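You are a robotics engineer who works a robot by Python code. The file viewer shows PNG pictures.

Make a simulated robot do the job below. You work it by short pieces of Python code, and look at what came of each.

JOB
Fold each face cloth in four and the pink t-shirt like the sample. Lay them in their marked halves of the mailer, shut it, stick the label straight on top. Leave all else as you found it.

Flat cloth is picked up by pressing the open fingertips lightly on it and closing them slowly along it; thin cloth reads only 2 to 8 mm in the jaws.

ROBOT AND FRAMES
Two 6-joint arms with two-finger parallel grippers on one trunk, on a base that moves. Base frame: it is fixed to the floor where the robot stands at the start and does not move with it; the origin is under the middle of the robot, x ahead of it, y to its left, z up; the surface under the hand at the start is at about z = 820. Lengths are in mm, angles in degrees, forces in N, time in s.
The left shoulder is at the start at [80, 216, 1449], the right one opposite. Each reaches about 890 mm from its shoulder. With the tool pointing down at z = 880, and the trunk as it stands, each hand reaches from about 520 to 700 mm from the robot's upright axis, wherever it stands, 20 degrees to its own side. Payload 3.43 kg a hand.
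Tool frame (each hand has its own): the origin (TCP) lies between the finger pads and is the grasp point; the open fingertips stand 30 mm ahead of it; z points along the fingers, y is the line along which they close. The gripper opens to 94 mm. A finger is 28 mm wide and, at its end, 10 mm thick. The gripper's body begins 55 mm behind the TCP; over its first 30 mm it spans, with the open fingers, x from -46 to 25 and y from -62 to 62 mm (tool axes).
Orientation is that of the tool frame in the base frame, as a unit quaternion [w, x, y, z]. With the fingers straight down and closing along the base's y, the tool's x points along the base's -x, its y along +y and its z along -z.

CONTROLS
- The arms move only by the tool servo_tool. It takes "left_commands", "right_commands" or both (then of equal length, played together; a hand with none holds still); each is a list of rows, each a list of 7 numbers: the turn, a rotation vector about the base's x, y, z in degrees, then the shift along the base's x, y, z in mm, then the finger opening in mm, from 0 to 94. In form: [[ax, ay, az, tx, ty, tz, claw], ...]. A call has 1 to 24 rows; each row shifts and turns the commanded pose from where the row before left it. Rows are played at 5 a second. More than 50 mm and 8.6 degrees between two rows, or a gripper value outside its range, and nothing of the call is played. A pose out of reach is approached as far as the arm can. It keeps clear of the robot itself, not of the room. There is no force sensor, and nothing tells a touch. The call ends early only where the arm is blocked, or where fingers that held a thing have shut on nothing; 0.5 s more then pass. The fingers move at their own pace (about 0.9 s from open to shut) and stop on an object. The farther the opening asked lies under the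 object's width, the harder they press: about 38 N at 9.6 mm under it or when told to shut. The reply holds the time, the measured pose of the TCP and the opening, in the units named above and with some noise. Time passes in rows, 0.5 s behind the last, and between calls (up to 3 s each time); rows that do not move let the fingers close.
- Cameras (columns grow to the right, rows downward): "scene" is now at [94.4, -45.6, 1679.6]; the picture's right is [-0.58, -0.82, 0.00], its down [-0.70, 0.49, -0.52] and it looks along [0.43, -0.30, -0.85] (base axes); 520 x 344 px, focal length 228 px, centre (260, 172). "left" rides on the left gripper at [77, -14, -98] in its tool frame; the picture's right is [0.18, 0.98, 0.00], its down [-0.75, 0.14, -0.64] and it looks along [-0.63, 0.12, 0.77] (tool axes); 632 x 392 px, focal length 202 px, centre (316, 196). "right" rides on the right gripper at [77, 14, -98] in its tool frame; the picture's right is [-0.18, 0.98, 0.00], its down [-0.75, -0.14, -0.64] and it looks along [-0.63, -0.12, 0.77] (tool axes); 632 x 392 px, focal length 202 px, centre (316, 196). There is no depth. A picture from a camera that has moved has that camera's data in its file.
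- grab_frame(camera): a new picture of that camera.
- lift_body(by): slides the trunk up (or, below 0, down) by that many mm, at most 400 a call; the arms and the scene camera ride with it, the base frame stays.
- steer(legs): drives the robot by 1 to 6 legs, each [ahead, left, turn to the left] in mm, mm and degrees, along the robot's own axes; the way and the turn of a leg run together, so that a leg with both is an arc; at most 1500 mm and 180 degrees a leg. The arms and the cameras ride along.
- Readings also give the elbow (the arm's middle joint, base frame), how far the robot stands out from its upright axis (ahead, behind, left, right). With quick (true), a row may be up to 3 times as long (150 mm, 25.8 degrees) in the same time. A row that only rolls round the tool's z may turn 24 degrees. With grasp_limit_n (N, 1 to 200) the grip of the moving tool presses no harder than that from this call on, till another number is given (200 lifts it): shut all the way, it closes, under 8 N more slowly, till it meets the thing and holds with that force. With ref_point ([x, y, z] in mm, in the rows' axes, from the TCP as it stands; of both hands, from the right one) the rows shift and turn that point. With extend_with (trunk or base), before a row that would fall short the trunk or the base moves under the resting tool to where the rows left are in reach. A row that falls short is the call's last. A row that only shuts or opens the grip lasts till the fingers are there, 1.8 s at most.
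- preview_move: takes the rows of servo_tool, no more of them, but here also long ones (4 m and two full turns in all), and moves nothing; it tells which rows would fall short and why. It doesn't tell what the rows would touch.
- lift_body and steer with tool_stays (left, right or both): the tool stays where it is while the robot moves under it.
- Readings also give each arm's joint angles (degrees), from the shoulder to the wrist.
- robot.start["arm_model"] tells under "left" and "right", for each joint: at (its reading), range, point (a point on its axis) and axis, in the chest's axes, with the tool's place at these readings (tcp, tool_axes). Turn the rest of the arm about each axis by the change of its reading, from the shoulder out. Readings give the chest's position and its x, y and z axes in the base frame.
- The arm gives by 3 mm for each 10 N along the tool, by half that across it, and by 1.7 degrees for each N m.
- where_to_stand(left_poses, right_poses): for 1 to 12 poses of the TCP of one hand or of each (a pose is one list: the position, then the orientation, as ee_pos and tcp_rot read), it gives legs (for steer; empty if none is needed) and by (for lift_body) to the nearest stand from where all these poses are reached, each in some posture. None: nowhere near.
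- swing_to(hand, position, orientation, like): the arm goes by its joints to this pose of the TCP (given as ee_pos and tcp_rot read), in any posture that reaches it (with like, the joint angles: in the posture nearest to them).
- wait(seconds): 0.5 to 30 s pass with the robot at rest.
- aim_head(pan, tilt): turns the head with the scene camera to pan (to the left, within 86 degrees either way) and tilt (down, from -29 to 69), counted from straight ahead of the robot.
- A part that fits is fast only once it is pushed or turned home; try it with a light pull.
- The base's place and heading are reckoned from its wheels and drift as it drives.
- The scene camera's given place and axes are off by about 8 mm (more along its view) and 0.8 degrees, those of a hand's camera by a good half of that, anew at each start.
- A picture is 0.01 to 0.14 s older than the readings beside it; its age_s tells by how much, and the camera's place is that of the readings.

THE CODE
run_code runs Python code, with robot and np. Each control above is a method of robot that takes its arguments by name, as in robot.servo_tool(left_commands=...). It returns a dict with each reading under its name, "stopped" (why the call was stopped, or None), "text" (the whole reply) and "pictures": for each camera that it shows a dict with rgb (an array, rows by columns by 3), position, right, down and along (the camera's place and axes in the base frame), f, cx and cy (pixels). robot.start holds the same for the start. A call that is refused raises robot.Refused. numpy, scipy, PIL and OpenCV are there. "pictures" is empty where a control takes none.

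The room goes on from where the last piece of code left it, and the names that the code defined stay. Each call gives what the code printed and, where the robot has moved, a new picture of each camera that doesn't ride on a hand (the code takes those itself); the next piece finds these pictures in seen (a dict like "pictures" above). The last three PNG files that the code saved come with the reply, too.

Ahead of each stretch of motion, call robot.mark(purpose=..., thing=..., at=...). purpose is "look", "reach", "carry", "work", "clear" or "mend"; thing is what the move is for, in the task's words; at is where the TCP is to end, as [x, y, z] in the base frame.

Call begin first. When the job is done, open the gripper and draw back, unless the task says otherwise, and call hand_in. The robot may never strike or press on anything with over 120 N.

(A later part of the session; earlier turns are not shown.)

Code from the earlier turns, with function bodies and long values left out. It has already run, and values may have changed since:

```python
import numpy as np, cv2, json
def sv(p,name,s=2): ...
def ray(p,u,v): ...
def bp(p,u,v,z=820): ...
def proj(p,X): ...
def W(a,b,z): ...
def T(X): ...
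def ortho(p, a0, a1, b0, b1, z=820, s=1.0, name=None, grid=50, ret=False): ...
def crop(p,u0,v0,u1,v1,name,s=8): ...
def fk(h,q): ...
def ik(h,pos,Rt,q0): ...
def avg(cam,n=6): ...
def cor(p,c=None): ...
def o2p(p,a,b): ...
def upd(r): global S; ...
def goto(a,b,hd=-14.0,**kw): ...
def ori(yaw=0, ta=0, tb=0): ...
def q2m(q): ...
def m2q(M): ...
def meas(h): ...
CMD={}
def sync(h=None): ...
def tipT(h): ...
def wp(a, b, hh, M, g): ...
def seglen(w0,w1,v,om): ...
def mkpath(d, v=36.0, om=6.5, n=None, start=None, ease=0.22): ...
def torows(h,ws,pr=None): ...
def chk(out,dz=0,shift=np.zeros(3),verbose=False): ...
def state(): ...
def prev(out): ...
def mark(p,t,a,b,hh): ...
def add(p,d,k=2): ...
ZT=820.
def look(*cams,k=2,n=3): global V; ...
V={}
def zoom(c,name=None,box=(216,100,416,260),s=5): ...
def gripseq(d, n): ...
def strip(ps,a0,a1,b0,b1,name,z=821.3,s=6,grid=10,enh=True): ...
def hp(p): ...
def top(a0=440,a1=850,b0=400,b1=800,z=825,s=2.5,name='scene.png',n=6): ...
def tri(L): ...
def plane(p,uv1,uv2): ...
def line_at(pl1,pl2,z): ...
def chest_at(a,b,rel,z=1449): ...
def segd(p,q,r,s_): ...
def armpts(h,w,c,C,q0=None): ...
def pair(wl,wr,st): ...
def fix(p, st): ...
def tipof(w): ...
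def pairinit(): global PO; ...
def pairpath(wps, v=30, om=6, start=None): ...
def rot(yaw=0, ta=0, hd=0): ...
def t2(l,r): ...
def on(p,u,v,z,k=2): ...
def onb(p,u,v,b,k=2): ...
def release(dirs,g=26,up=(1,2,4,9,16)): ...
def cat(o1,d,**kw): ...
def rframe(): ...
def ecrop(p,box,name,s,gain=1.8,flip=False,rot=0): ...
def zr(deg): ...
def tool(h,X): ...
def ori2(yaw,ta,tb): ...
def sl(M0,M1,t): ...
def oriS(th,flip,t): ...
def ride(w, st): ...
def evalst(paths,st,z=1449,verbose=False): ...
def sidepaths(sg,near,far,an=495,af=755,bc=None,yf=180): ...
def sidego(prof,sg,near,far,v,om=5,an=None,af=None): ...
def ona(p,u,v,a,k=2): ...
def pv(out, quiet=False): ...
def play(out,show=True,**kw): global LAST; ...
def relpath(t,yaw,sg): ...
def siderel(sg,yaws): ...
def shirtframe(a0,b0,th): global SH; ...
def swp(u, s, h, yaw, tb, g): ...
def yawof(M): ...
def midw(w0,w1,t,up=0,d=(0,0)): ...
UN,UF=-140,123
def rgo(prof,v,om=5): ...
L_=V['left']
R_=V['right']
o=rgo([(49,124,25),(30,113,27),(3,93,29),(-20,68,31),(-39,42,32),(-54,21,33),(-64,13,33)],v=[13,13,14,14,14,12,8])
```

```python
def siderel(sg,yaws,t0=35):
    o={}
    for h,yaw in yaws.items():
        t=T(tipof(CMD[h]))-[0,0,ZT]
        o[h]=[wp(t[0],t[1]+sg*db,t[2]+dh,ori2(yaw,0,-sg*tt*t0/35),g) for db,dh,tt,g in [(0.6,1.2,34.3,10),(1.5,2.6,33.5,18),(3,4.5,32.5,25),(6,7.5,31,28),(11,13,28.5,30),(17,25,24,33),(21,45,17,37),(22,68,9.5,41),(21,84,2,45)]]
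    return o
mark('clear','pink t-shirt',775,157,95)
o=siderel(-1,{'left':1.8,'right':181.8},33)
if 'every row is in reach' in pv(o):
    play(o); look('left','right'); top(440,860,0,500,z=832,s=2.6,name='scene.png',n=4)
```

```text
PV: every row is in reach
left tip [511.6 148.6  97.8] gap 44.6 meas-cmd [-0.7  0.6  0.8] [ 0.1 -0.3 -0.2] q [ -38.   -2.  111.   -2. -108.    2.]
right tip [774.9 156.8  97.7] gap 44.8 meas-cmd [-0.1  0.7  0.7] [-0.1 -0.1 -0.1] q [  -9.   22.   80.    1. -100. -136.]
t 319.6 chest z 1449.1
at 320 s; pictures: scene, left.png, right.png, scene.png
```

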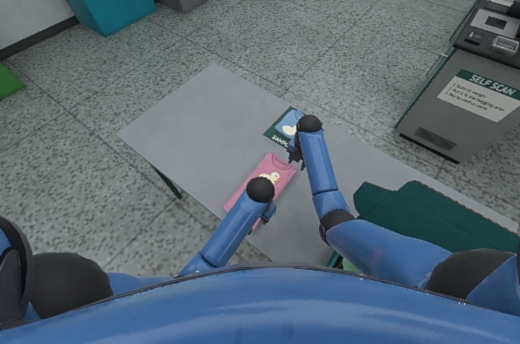

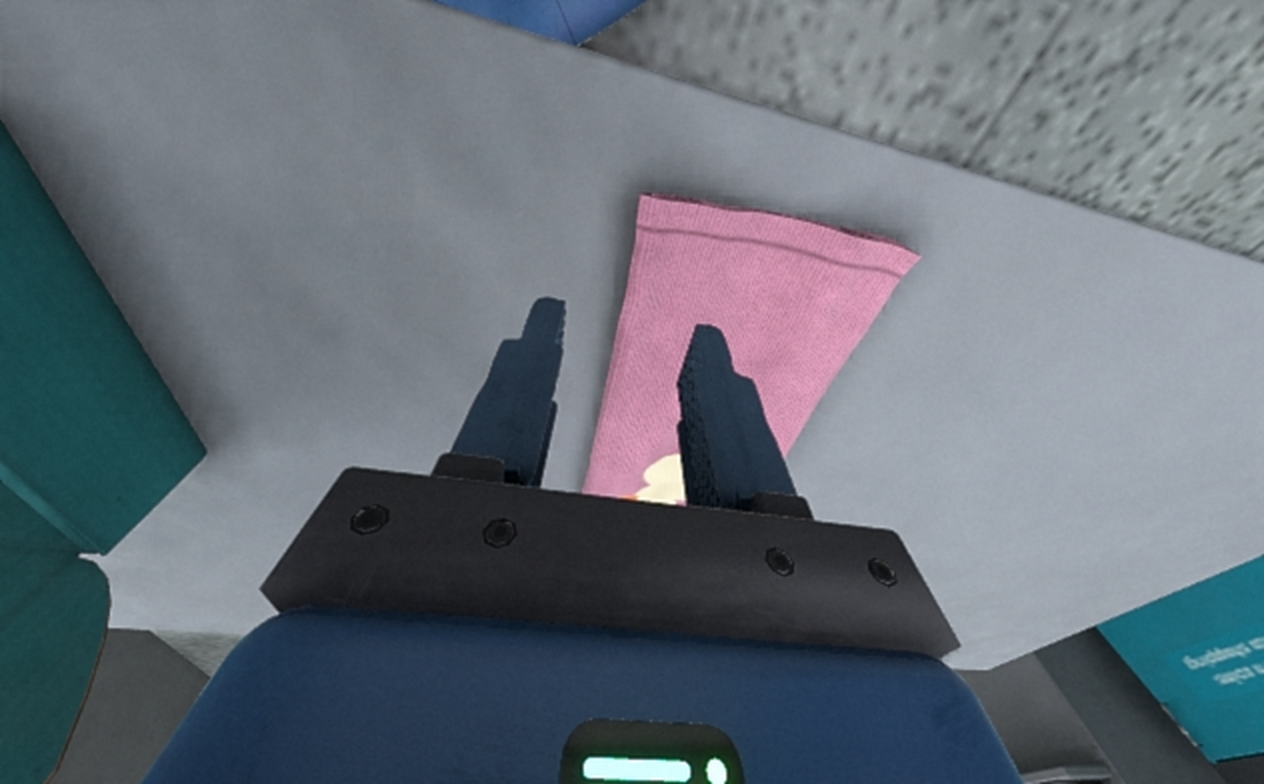

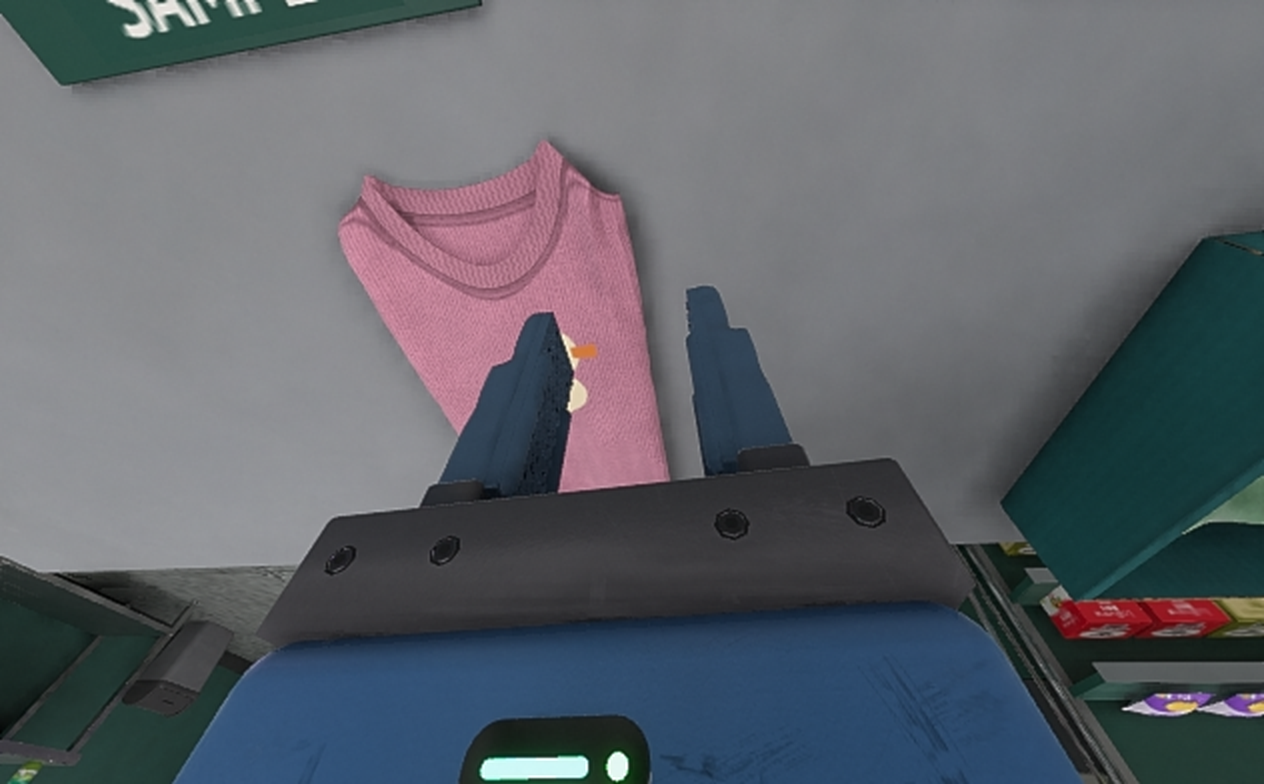

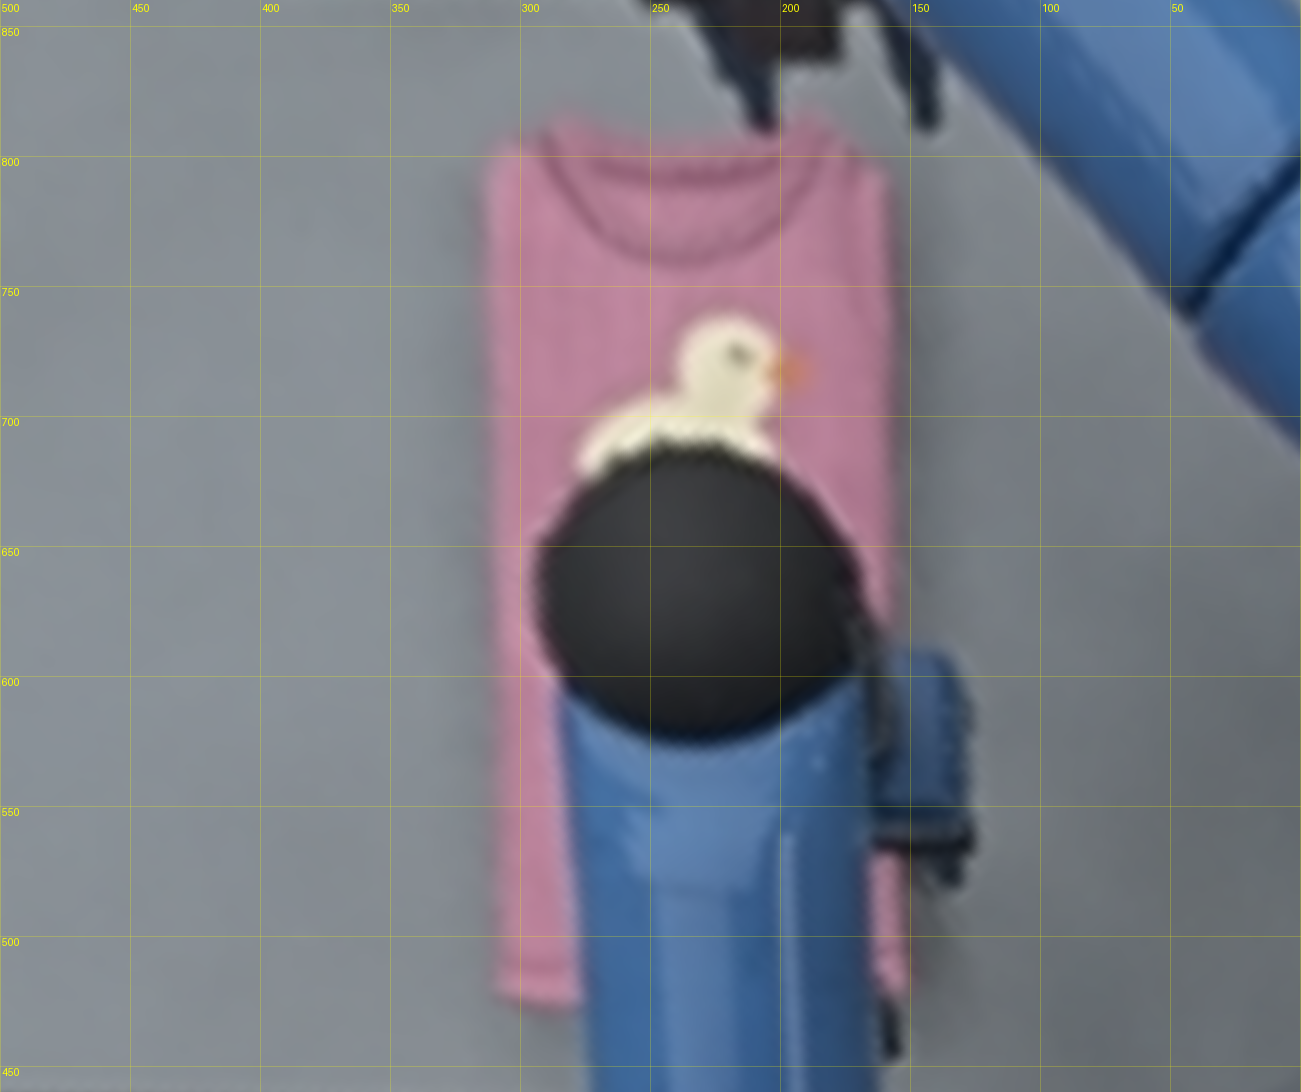

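```python
L_=V['left'];R_=V['right']
print('hem',on(L_,641,194,830),on(L_,921,257,830),'collar',on(R_,367,176,832),on(R_,545,139,832),'shoulders',on(R_,339,228,832),on(R_,621,196,832),'right edge',on(L_,584,490,830),on(R_,668,478,830))
shirtframe(639,234,1.0)
a0,b0,rh=rframe()
paths={'left':[swp(0,53,h,-90,-2,70) for h in (60,0)],'right':[swp(0,-53,h,90,2,70) for h in (60,0)]}
print(evalst(paths,(a0,b0,rh))[2])
o=mkpath({'left':[wp(560,235,95,ori2(-45,0,0),60),swp(0,53,65,-90,-2,72)],'right':[wp(710,150,95,ori2(135,0,0),60),swp(0,-53,65,90,2,72)]},v=36,om=8)
chk(o); pv(o); print(evalst(o,(a0,b0,rh))[2])
```

```text
hem [480.2 152.5 830. ] [479.  311.2 830. ] collar [824.4 280.  832. ] [826.8 190.1 832. ] shoulders [803.8 308.9 832. ] [798.5 160.1 832. ] right edge [719.3 159.1 830. ] [576.8 157.7 830. ]
(np.float64(241.1057782434765), np.float64(-74.99902464437484), 36.7) err 0.0 dmin 112 | l [-19, 21, 60, 2, -95, -107][-19, 23, 74, 2, -84, -107] | r [-24, 11, 76, 1, -97, -30][-24, 12, 88, 1, -86, -30]
left rows 14 err 0.0 [] min [ -37.   -2.   74.   -2. -108. -107.] max [-19.  22. 110.   2. -96.  -2.] step [3. 3. 5. 0. 2. 9.]
right rows 14 err 0.0 [] min [ -24.   11.   80.    0. -104. -133.] max [ -9.  21.  91.   1. -98. -30.] step [2. 1. 2. 0. 1. 9.]
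PV: every row is in reach
(np.float64(241.1057782434765), np.float64(-74.99902464437484), 36.7) err 0.0 dmin 112 | l [-36, -2, 75, -2, -109, -107][-19, 21, 110, 2, -96, -2] | r [-24, 11, 80, 0, -104, -132][-9, 21, 91, 1, -98, -30]
at 320 s; pictures: scene
```

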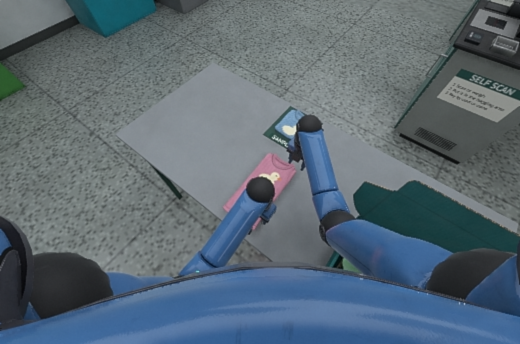

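```python
shirtframe(641,234,0.6)
mark('reach','pink t-shirt',641,181,2)
o=mkpath({'left':[wp(560,235,95,ori2(-45,0,0),60),swp(0,53,58,-90,-2,72),swp(0,53,25,-90,-2,72),swp(0,53,1.5,-90,-2,72)],'right':[wp(710,150,95,ori2(135,0,0),60),swp(0,-53,58,90,2,72),swp(0,-53,25,90,2,72),swp(0,-53,1.5,90,2,72)]},v=[36,36,20,9],om=8)
if chk(o) and 'every row is in reach' in pv(o):
    play(o); look('left','right')
```

```text
left rows 19 err 0.0 [] min [ -37.   -2.   59.   -2. -108. -107.] max [-19.  24. 110.   2. -84.  -2.] step [2. 3. 5. 0. 4. 9.]
right rows 19 err 0.0 [] min [ -24.   11.   77.    0. -104. -133.] max [ -9.  21.  91.   1. -87. -30.] step [2. 1. 4. 0. 4. 9.]
PV: every row is in reach
left tip [640.9 287.4   5. ] gap 70.5 meas-cmd [0.3 0.3 3.5] [ 0.1 -0.1  0.1] q [ -19.   24.   60.    2.  -84. -107.]
right tip [641.  182.6   5.1] gap 70.5 meas-cmd [-0.6  1.5  3.6] [ 0.2 -0.1 -0.2] q [-24.  12.  77.   1. -87. -30.]
t 323.7 chest z 1449.4
at 324 s; pictures: scene, left.png, right.png
```

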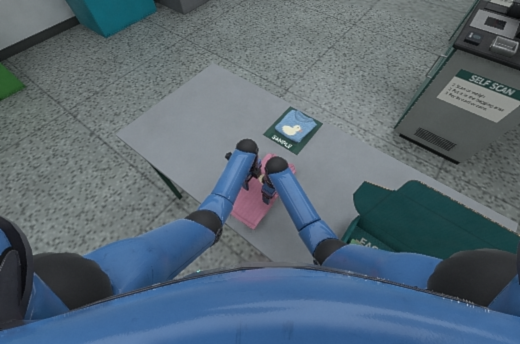

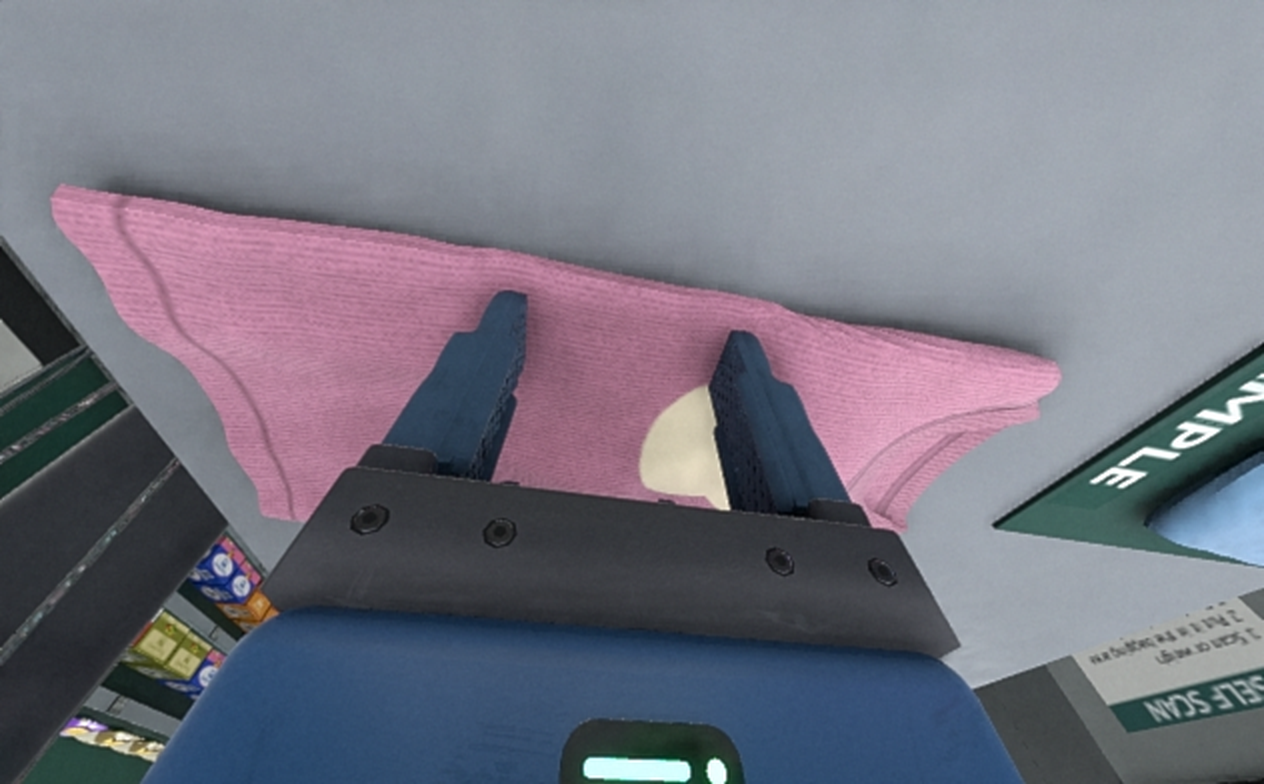

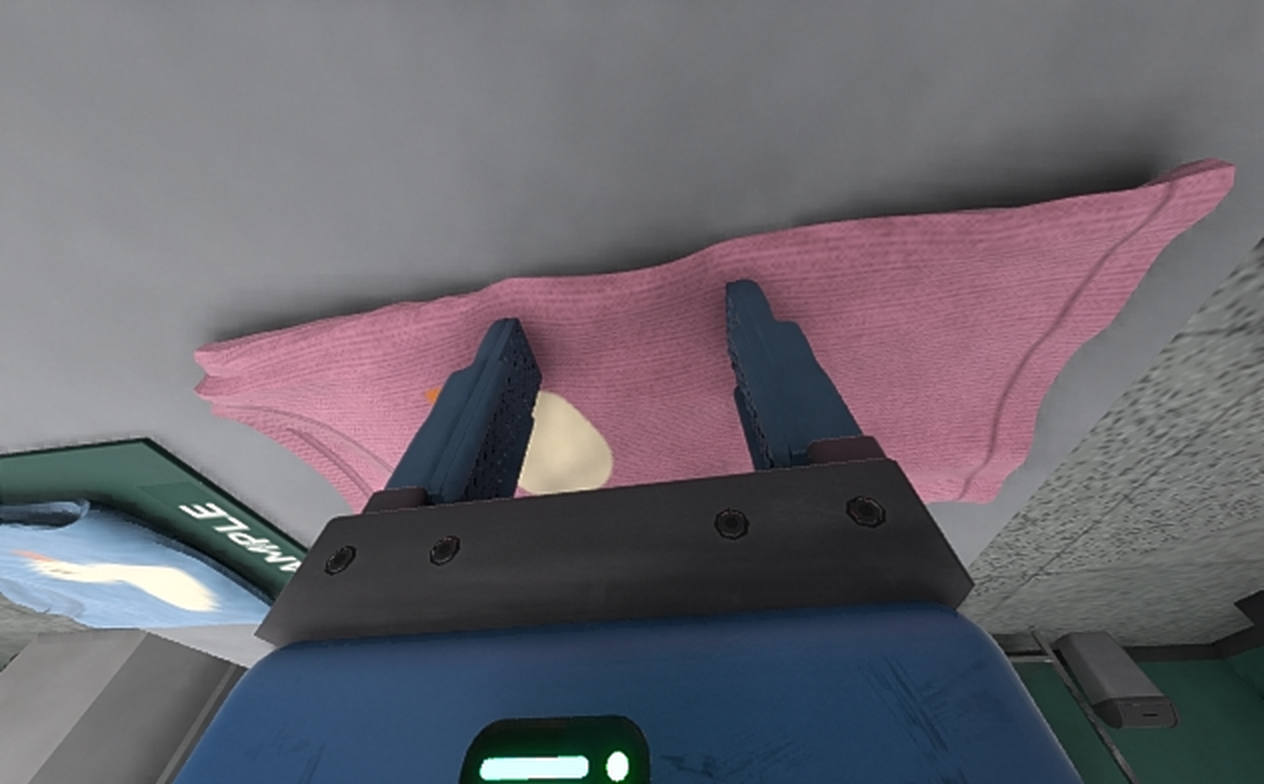

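```python
crop(V['right'],0,205,170,325,'sample.png',7)
mark('work','pink t-shirt',627,181,2)
play(gripseq({'left':((-15,0,0),0),'right':((-15,0,0),0)},12)); look('left','right')
```

```text
left tip [627.6 288.    5.4] gap 8.6 meas-cmd [2.  1.  3.9] [-0.1 -0.4 -0.4] q [ -18.   21.   64.    2.  -86. -108.]
right tip [627.5 183.4   5.2] gap 8.9 meas-cmd [0.9 2.3 3.7] [ 0.3 -0.1  0. ] q [-26.  11.  79.   1. -87. -28.]
t 326.6 chest z 1449.2
at 327 s; pictures: scene, sample.png, left.png, right.png
```

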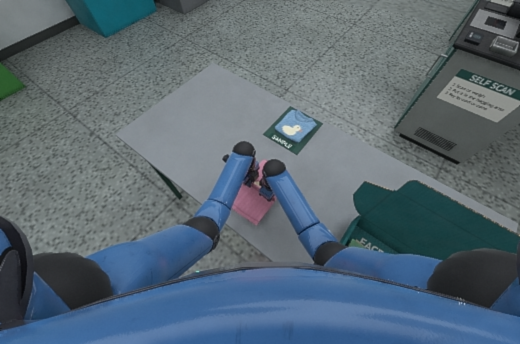

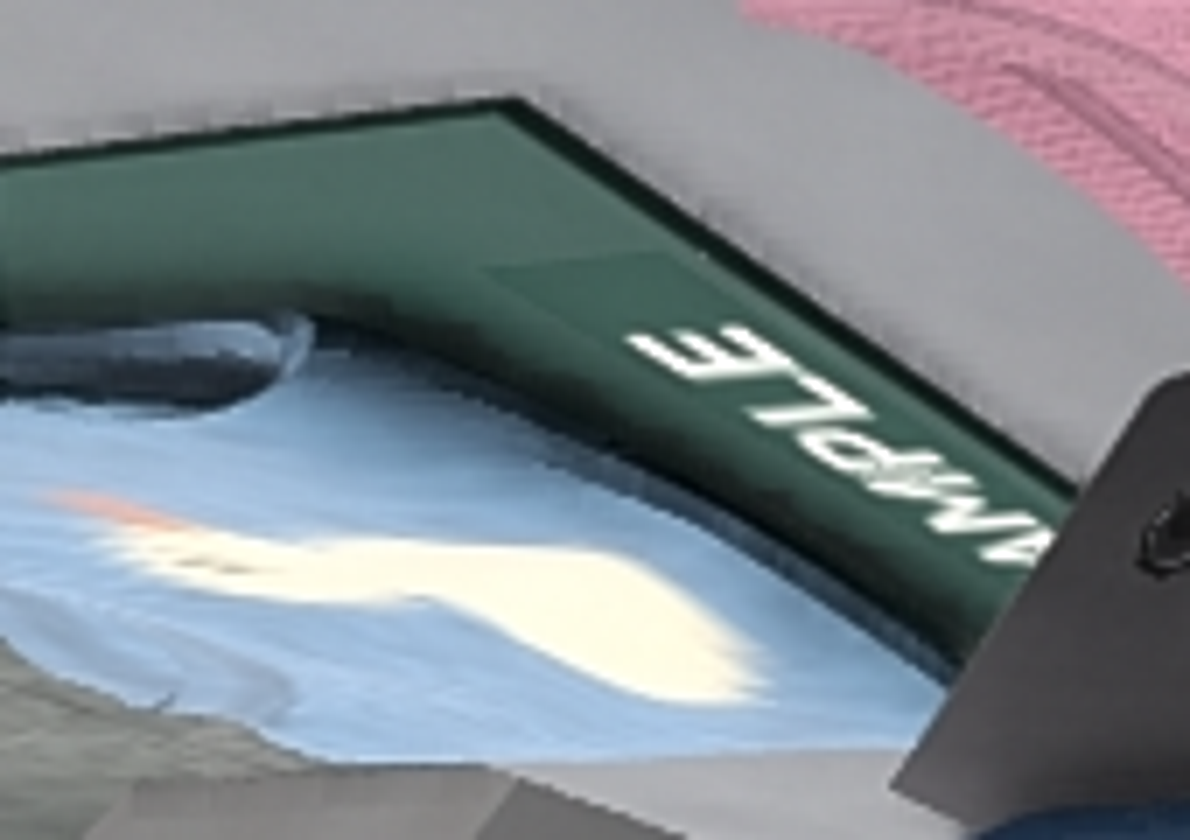

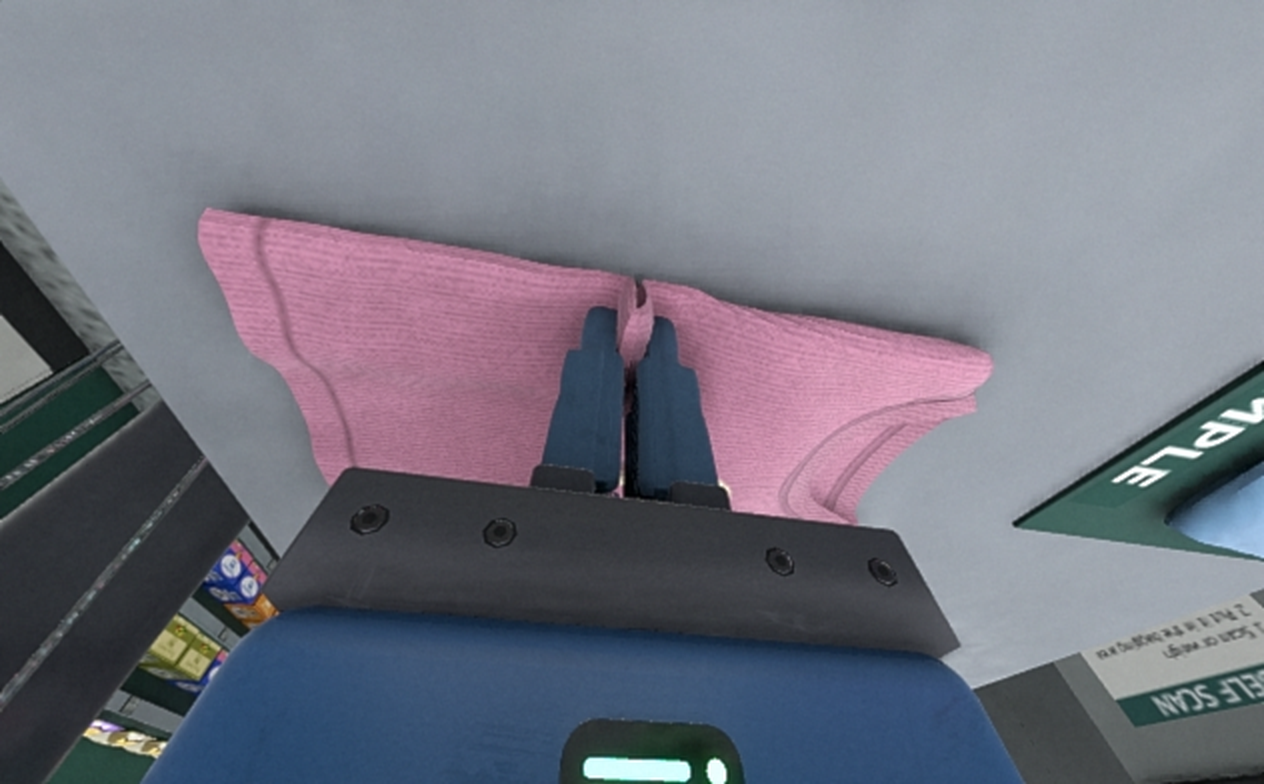

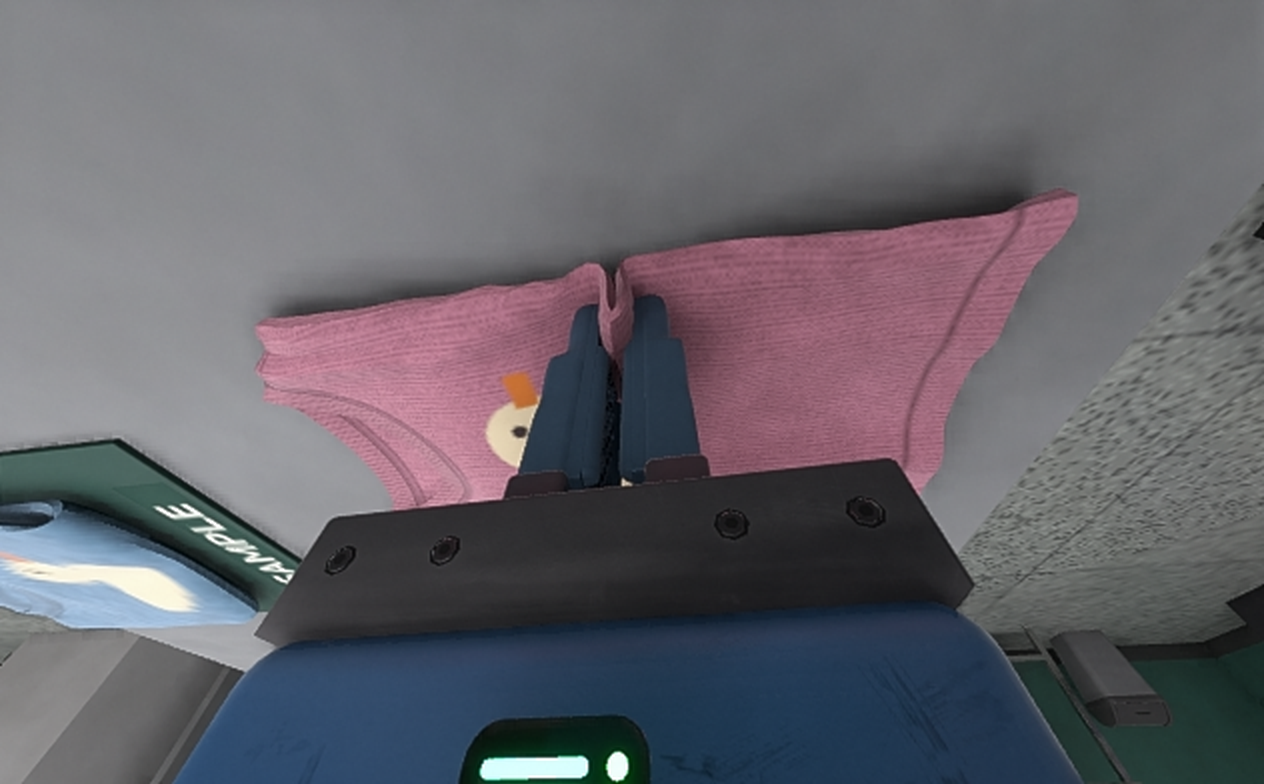

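```python
pairinit(); a0,b0,rh=rframe(); c=T(PO['c']); print(c,rh)
ca,cb=a0+440*np.cos(np.radians(rh)),b0+440*np.sin(np.radians(rh))
mark('carry','pink t-shirt',ca,cb,270)
o=pairpath([(c[0],c[1],25,rot(0,0,rh)),(c[0],c[1],100,rot(0,3,rh)),(c[0]-6,c[1]-6,180,rot(8,14,rh)),(ca,cb,270,rot(rh-0.6,30,rh))],v=[12,22,22,20],om=5)
if chk(o) and 'every row is in reach' in pv(o):
    play(o); look('scene','left','right')
```

```text
[626.  234.  821.5] 36.7
left rows 18 err 0.0 [] min [ -33.    1.   64.  -15. -110. -108.] max [-19.  21. 135.   2. -86. -66.] step [3. 2. 6. 3. 3. 5.]
right rows 18 err 0.0 [] min [ -32.    1.   79.  -14. -110.  -67.] max [-25.  10. 136.   1. -88. -28.] step [1. 1. 5. 2. 3. 4.]
PV: every row is in reach
left tip [561.8 231.  270.7] gap 8.4 meas-cmd [-0.5  0.7  0.6] [ 0.  -0.1 -0.4] q [ -33.    1.  136.  -14. -109.  -66.]
right tip [625.7 146.4 270.6] gap 8.6 meas-cmd [0.1 1.1 0.6] [-0.   0.1 -0.1] q [ -32.    1.  136.  -14. -109.  -66.]
t 331.6 chest z 1449.1
at 333 s; pictures: scene, scene.png, left.png, right.png
```

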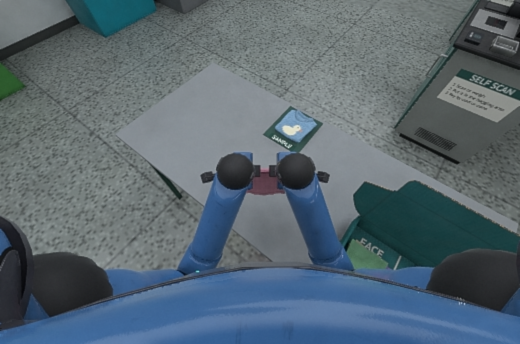

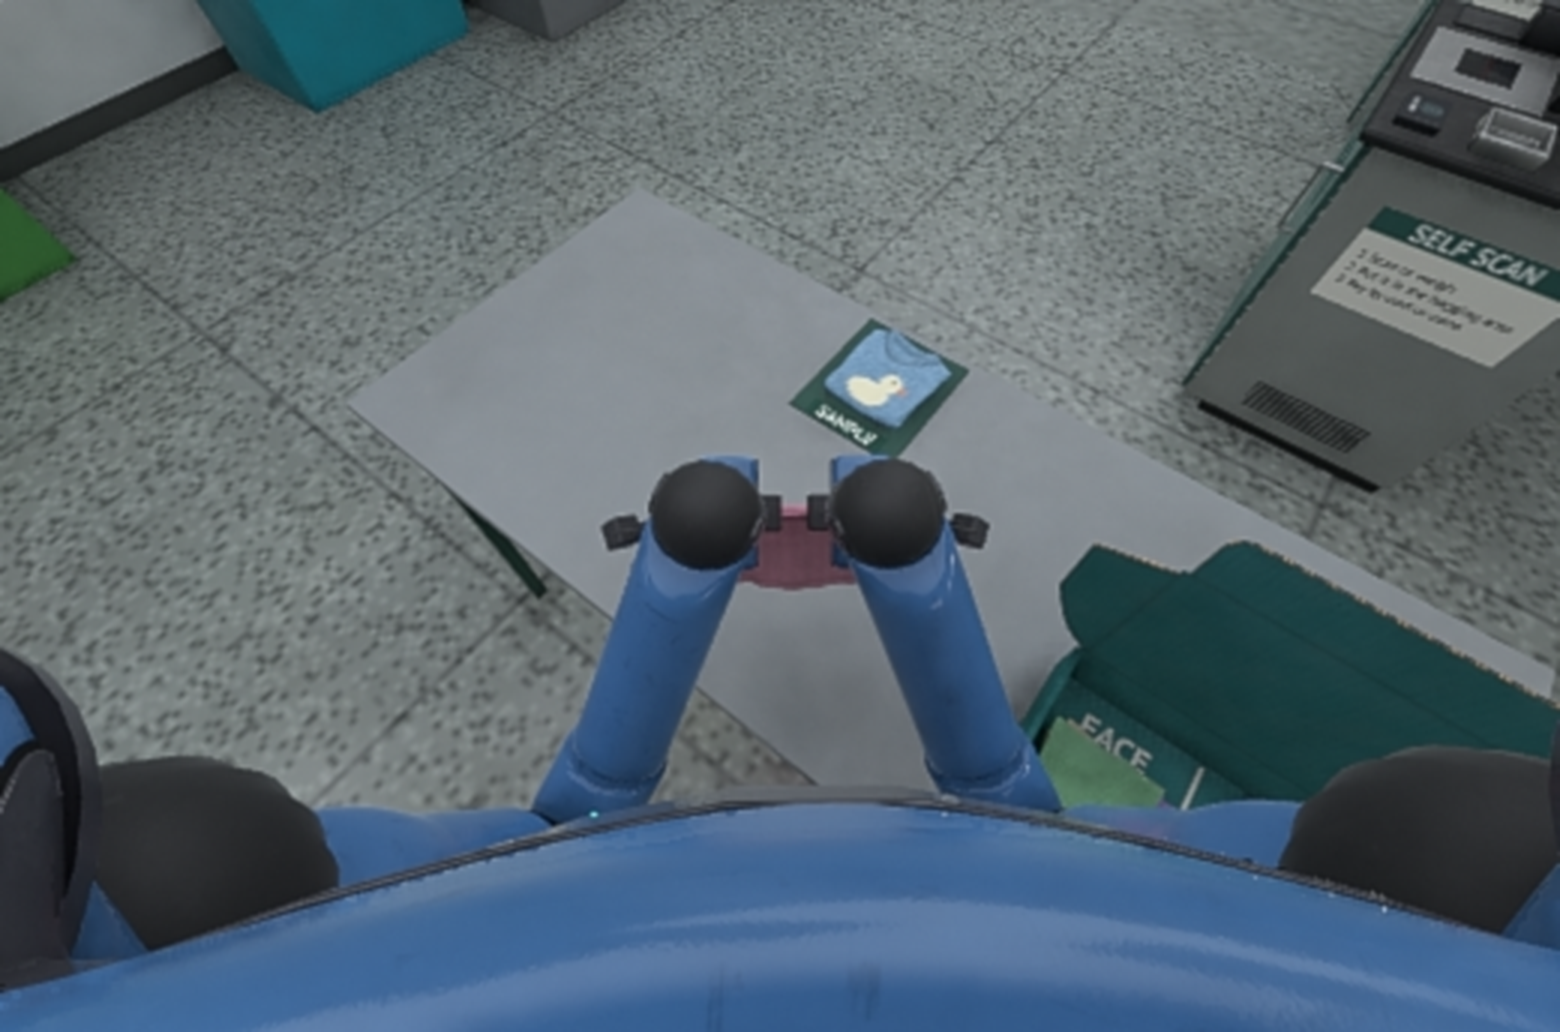

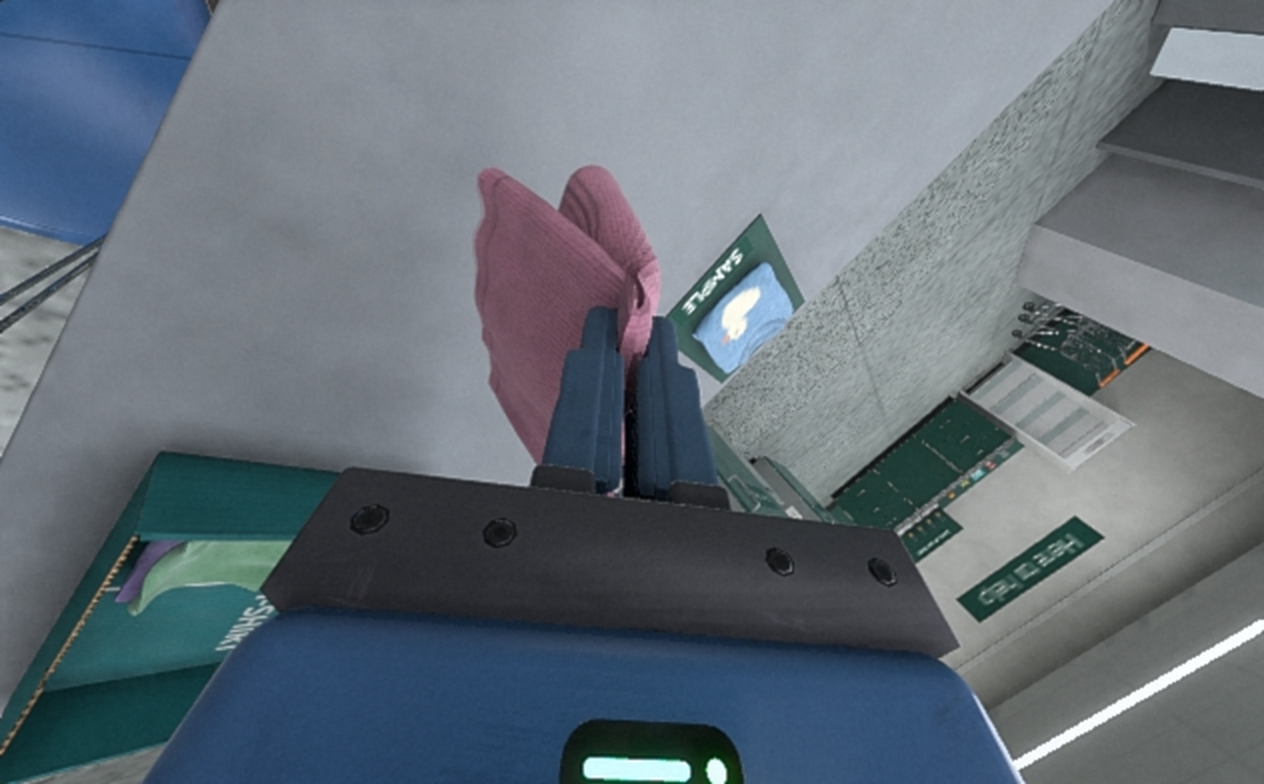

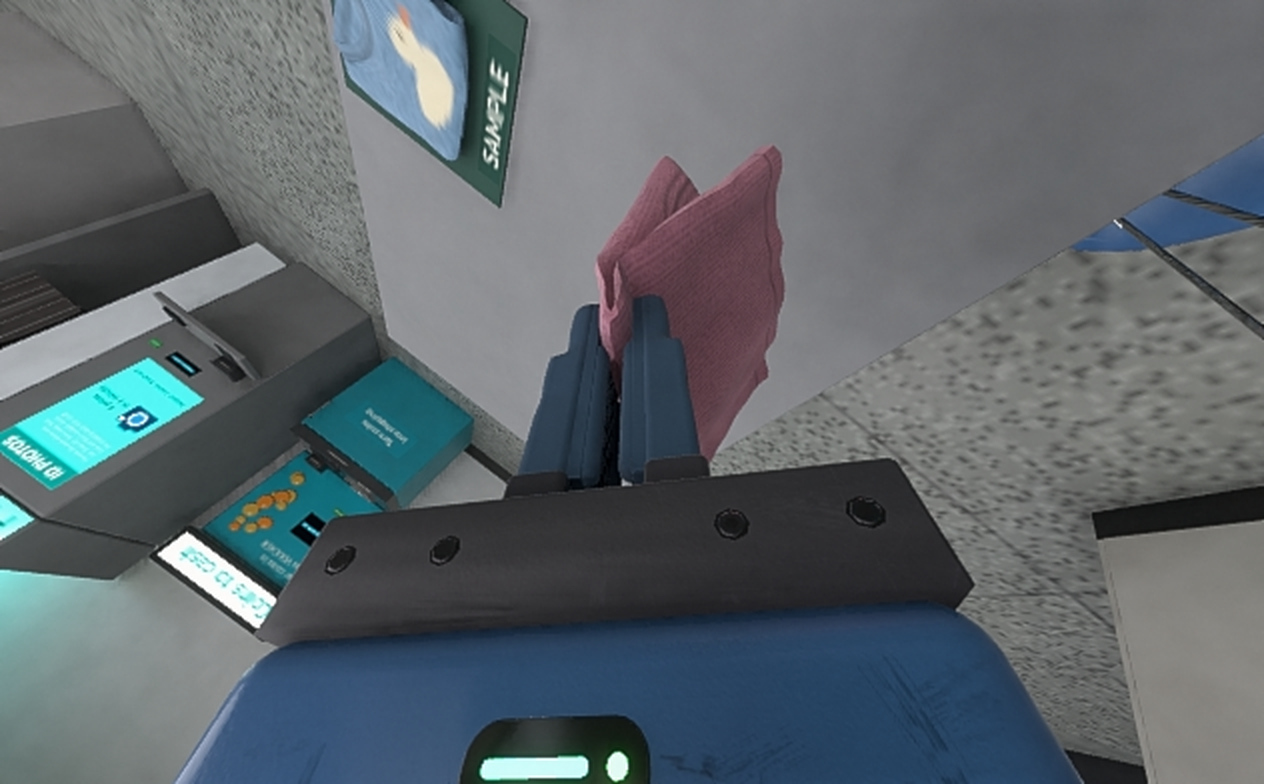

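```python
mark('carry','pink t-shirt',625,-419,270)
goto(185,-419,-14); sync(); state()
look('scene','left','right')
```

```text
robot [ 189.9 -422.8    0. ] -13.1
left tip [ 629.3 -365.7  269.9] gap 8.4 meas-cmd [0. 0. 0.] [0. 0. 0.] q [ -33.    1.  135.  -14. -109.  -66.]
right tip [ 629.8 -471.7  270.1] gap 8.6 meas-cmd [0. 0. 0.] [0. 0. 0.] q [ -32.    1.  136.  -14. -109.  -66.]
t 336.1 chest z 1449.1
at 337 s; pictures: scene, scene.png, left.png, right.png
```

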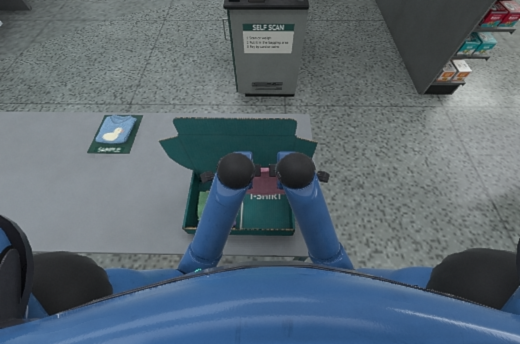

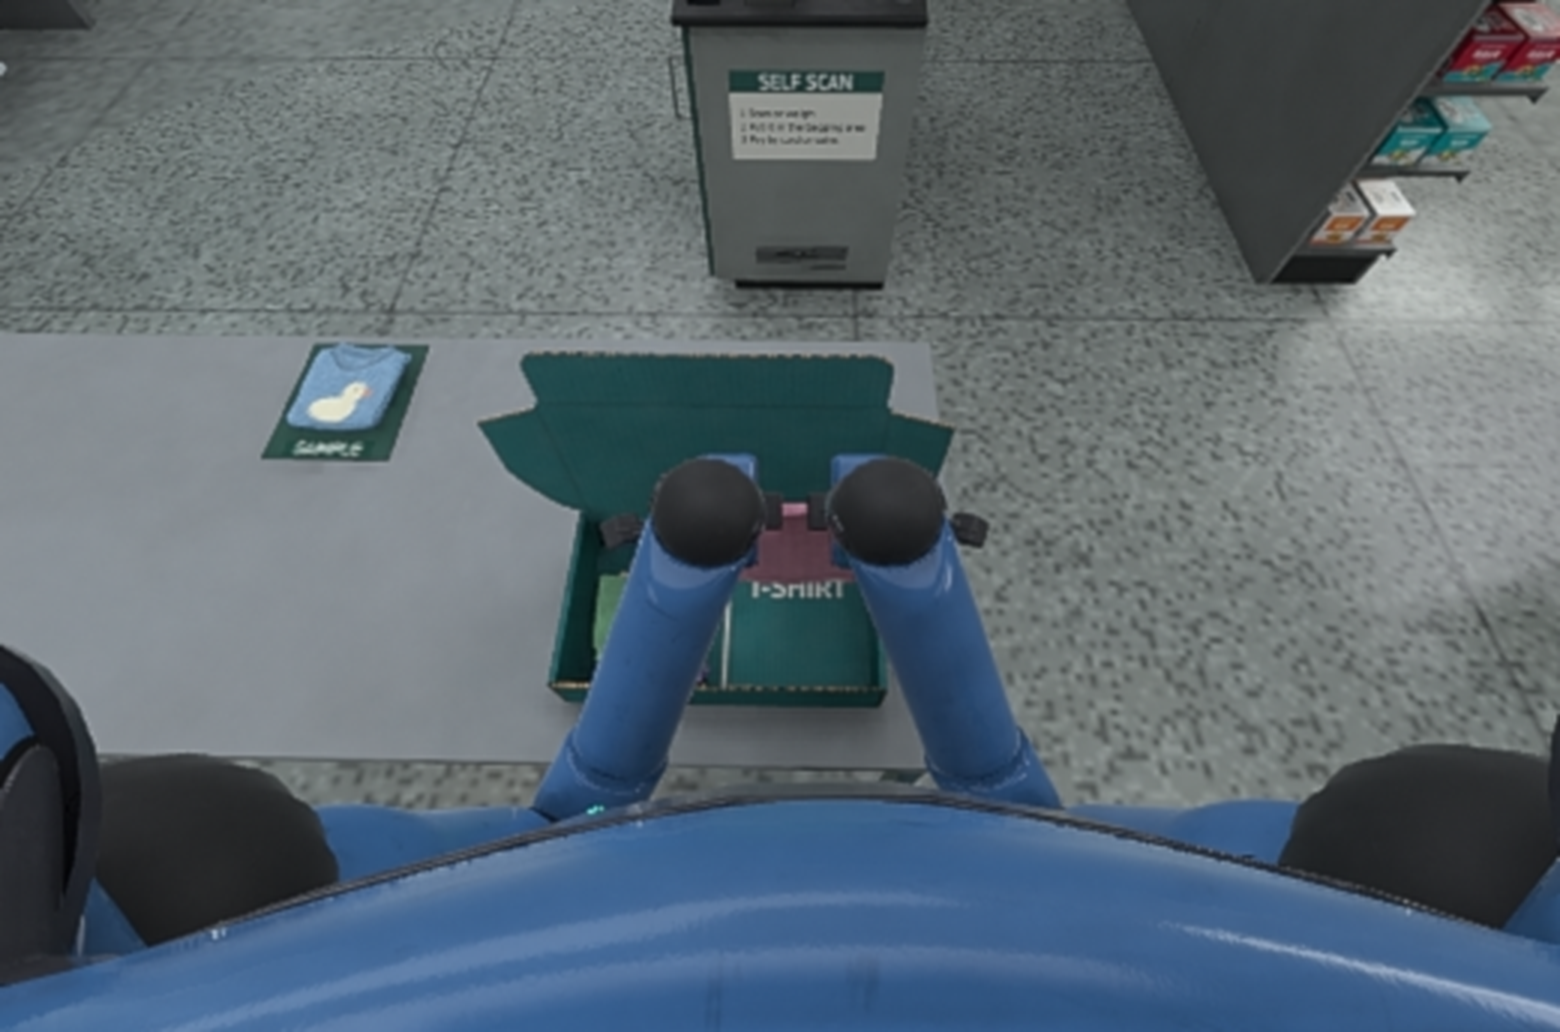

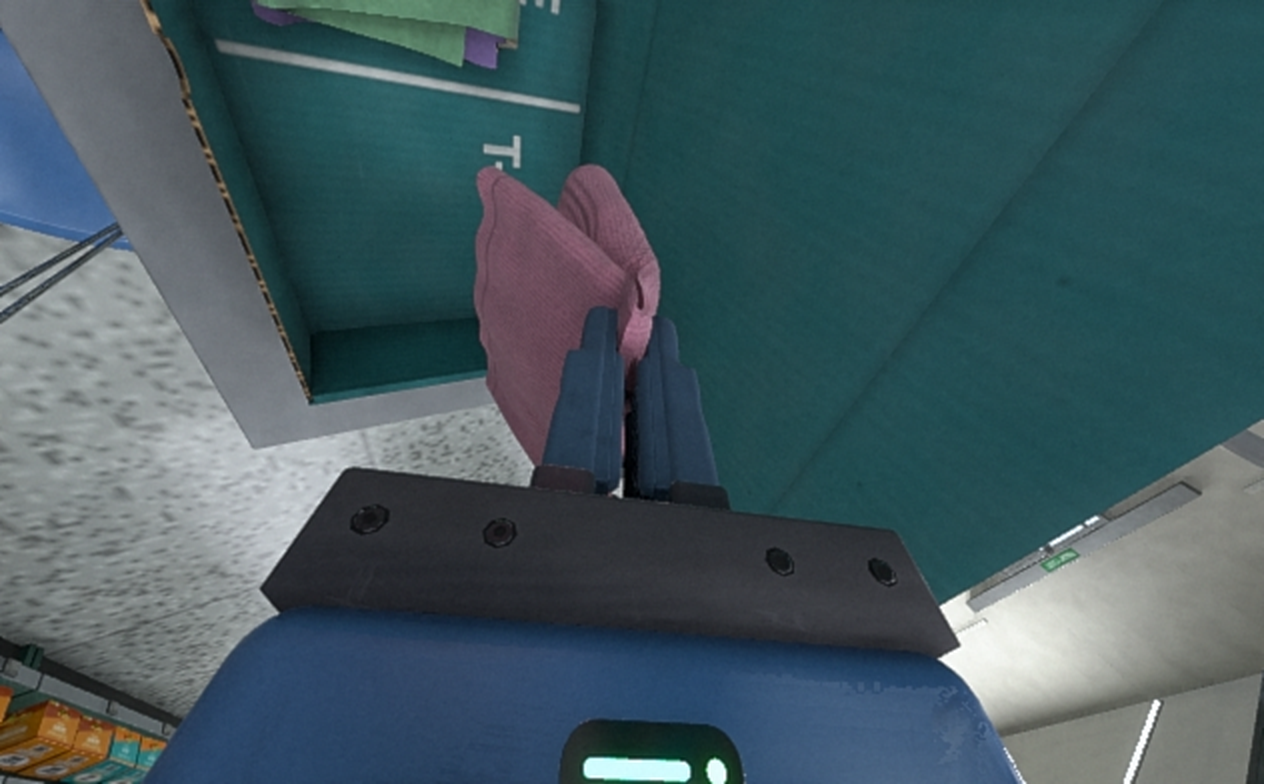

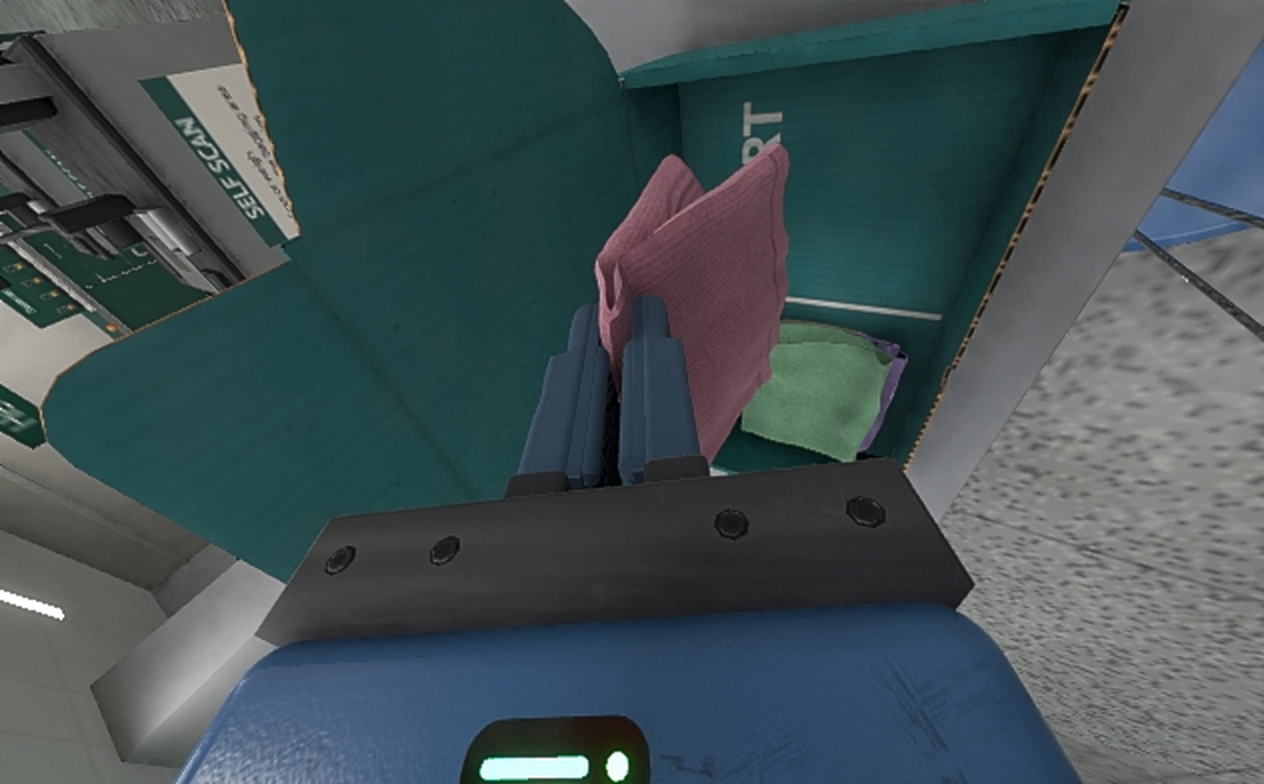

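```python
L_=V['left'];R_=V['right']
print('line near',t2((217,46),(941,317)),'line far',on(L_,580,108,823))
print('FR top',t2((310,404),(1120,3)),'FR floor',on(L_,311,335,823))
print('back floor R',on(R_,678,90,823),'hinge R',on(R_,622,80,903))
print('hem corners',t2((485,171),(769,378)),t2((487,384),(782,146)))
print('hem mid',t2((475,290),(787,255)))
print('lid fold R', ona(R_,288,258,735),ona(R_,288,258,745))
```

```text
line near (array([ 504.8, -332.4,  826. ]), [[0.9, 0.1], [0.5, 0.1]]) line far [ 724.1 -334.1  823. ]
FR top (array([ 497.5, -527.6,  908.8]), [[1.6, -0.4], [3.6, -0.5]]) FR floor [ 497.3 -525.5  823. ]
back floor R [ 728.6 -509.7  823. ] hinge R [ 730.  -528.9  903. ]
hem corners (array([ 610.8, -348.5,  960.5]), [[-1.7, -0.2], [-1.2, -0.1]]) (array([ 611. , -497.2,  955.1]), [[0.5, -0.0], [0.7, -0.1]])
hem mid (array([ 609.8, -430.4,  933.8]), [[-0.2, -0.0], [-0.2, 0.0]])
lid fold R [ 735.  -515.2  314. ] [ 745.  -513.1  311. ]
at 337 s; pictures: none, as the robot has not moved
```

```python
pairinit(); mark('carry','pink t-shirt',556,-422,24)
P=[(672,208,-2),(692,168,-4),(690,147,-5),(678,135,-5.5),(655,129,-6.5),(625,119,-8),(598,100,-10),(576,73,-13),(562,45,-15.5),(556,25,-17)]
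o=pairpath([(a,-422,h,rot(-0.4,t,0)) for a,h,t in P],v=[22,16,10,10,12,13,13,13,12,9],om=5)
if chk(o) and 'every row is in reach' in pv(o):
    play(o); look('left','right'); zoom('scene',box=(200,165,320,245),s=10)
```

```text
left rows 29 err 0.0 [] min [ -34.  -11.  106.  -14. -108.  -67.] max [-26.   4. 134.  -5. -82. -57.] step [1. 1. 4. 1. 3. 1.]
right rows 29 err 0.0 [] min [ -33.  -12.  107.  -14. -108.  -67.] max [-25.   3. 134.  -5. -82. -57.] step [1. 1. 3. 1. 3. 1.]
PV: every row is in reach
left tip [ 554.9 -370.8   25.6] gap 8.4 meas-cmd [-1.2 -1.8  0.7] [0.1 0.  0.1] q [-34. -11. 106.  -6. -83. -56.]
right tip [ 555.  -476.6   25.4] gap 8.6 meas-cmd [-0.9 -1.6  0.2] [-0.  -0.1  0.1] q [-33. -12. 107.  -6. -83. -57.]
t 344.0 chest z 1449.1
at 344 s; pictures: scene, left.png, right.png, scene.png
```

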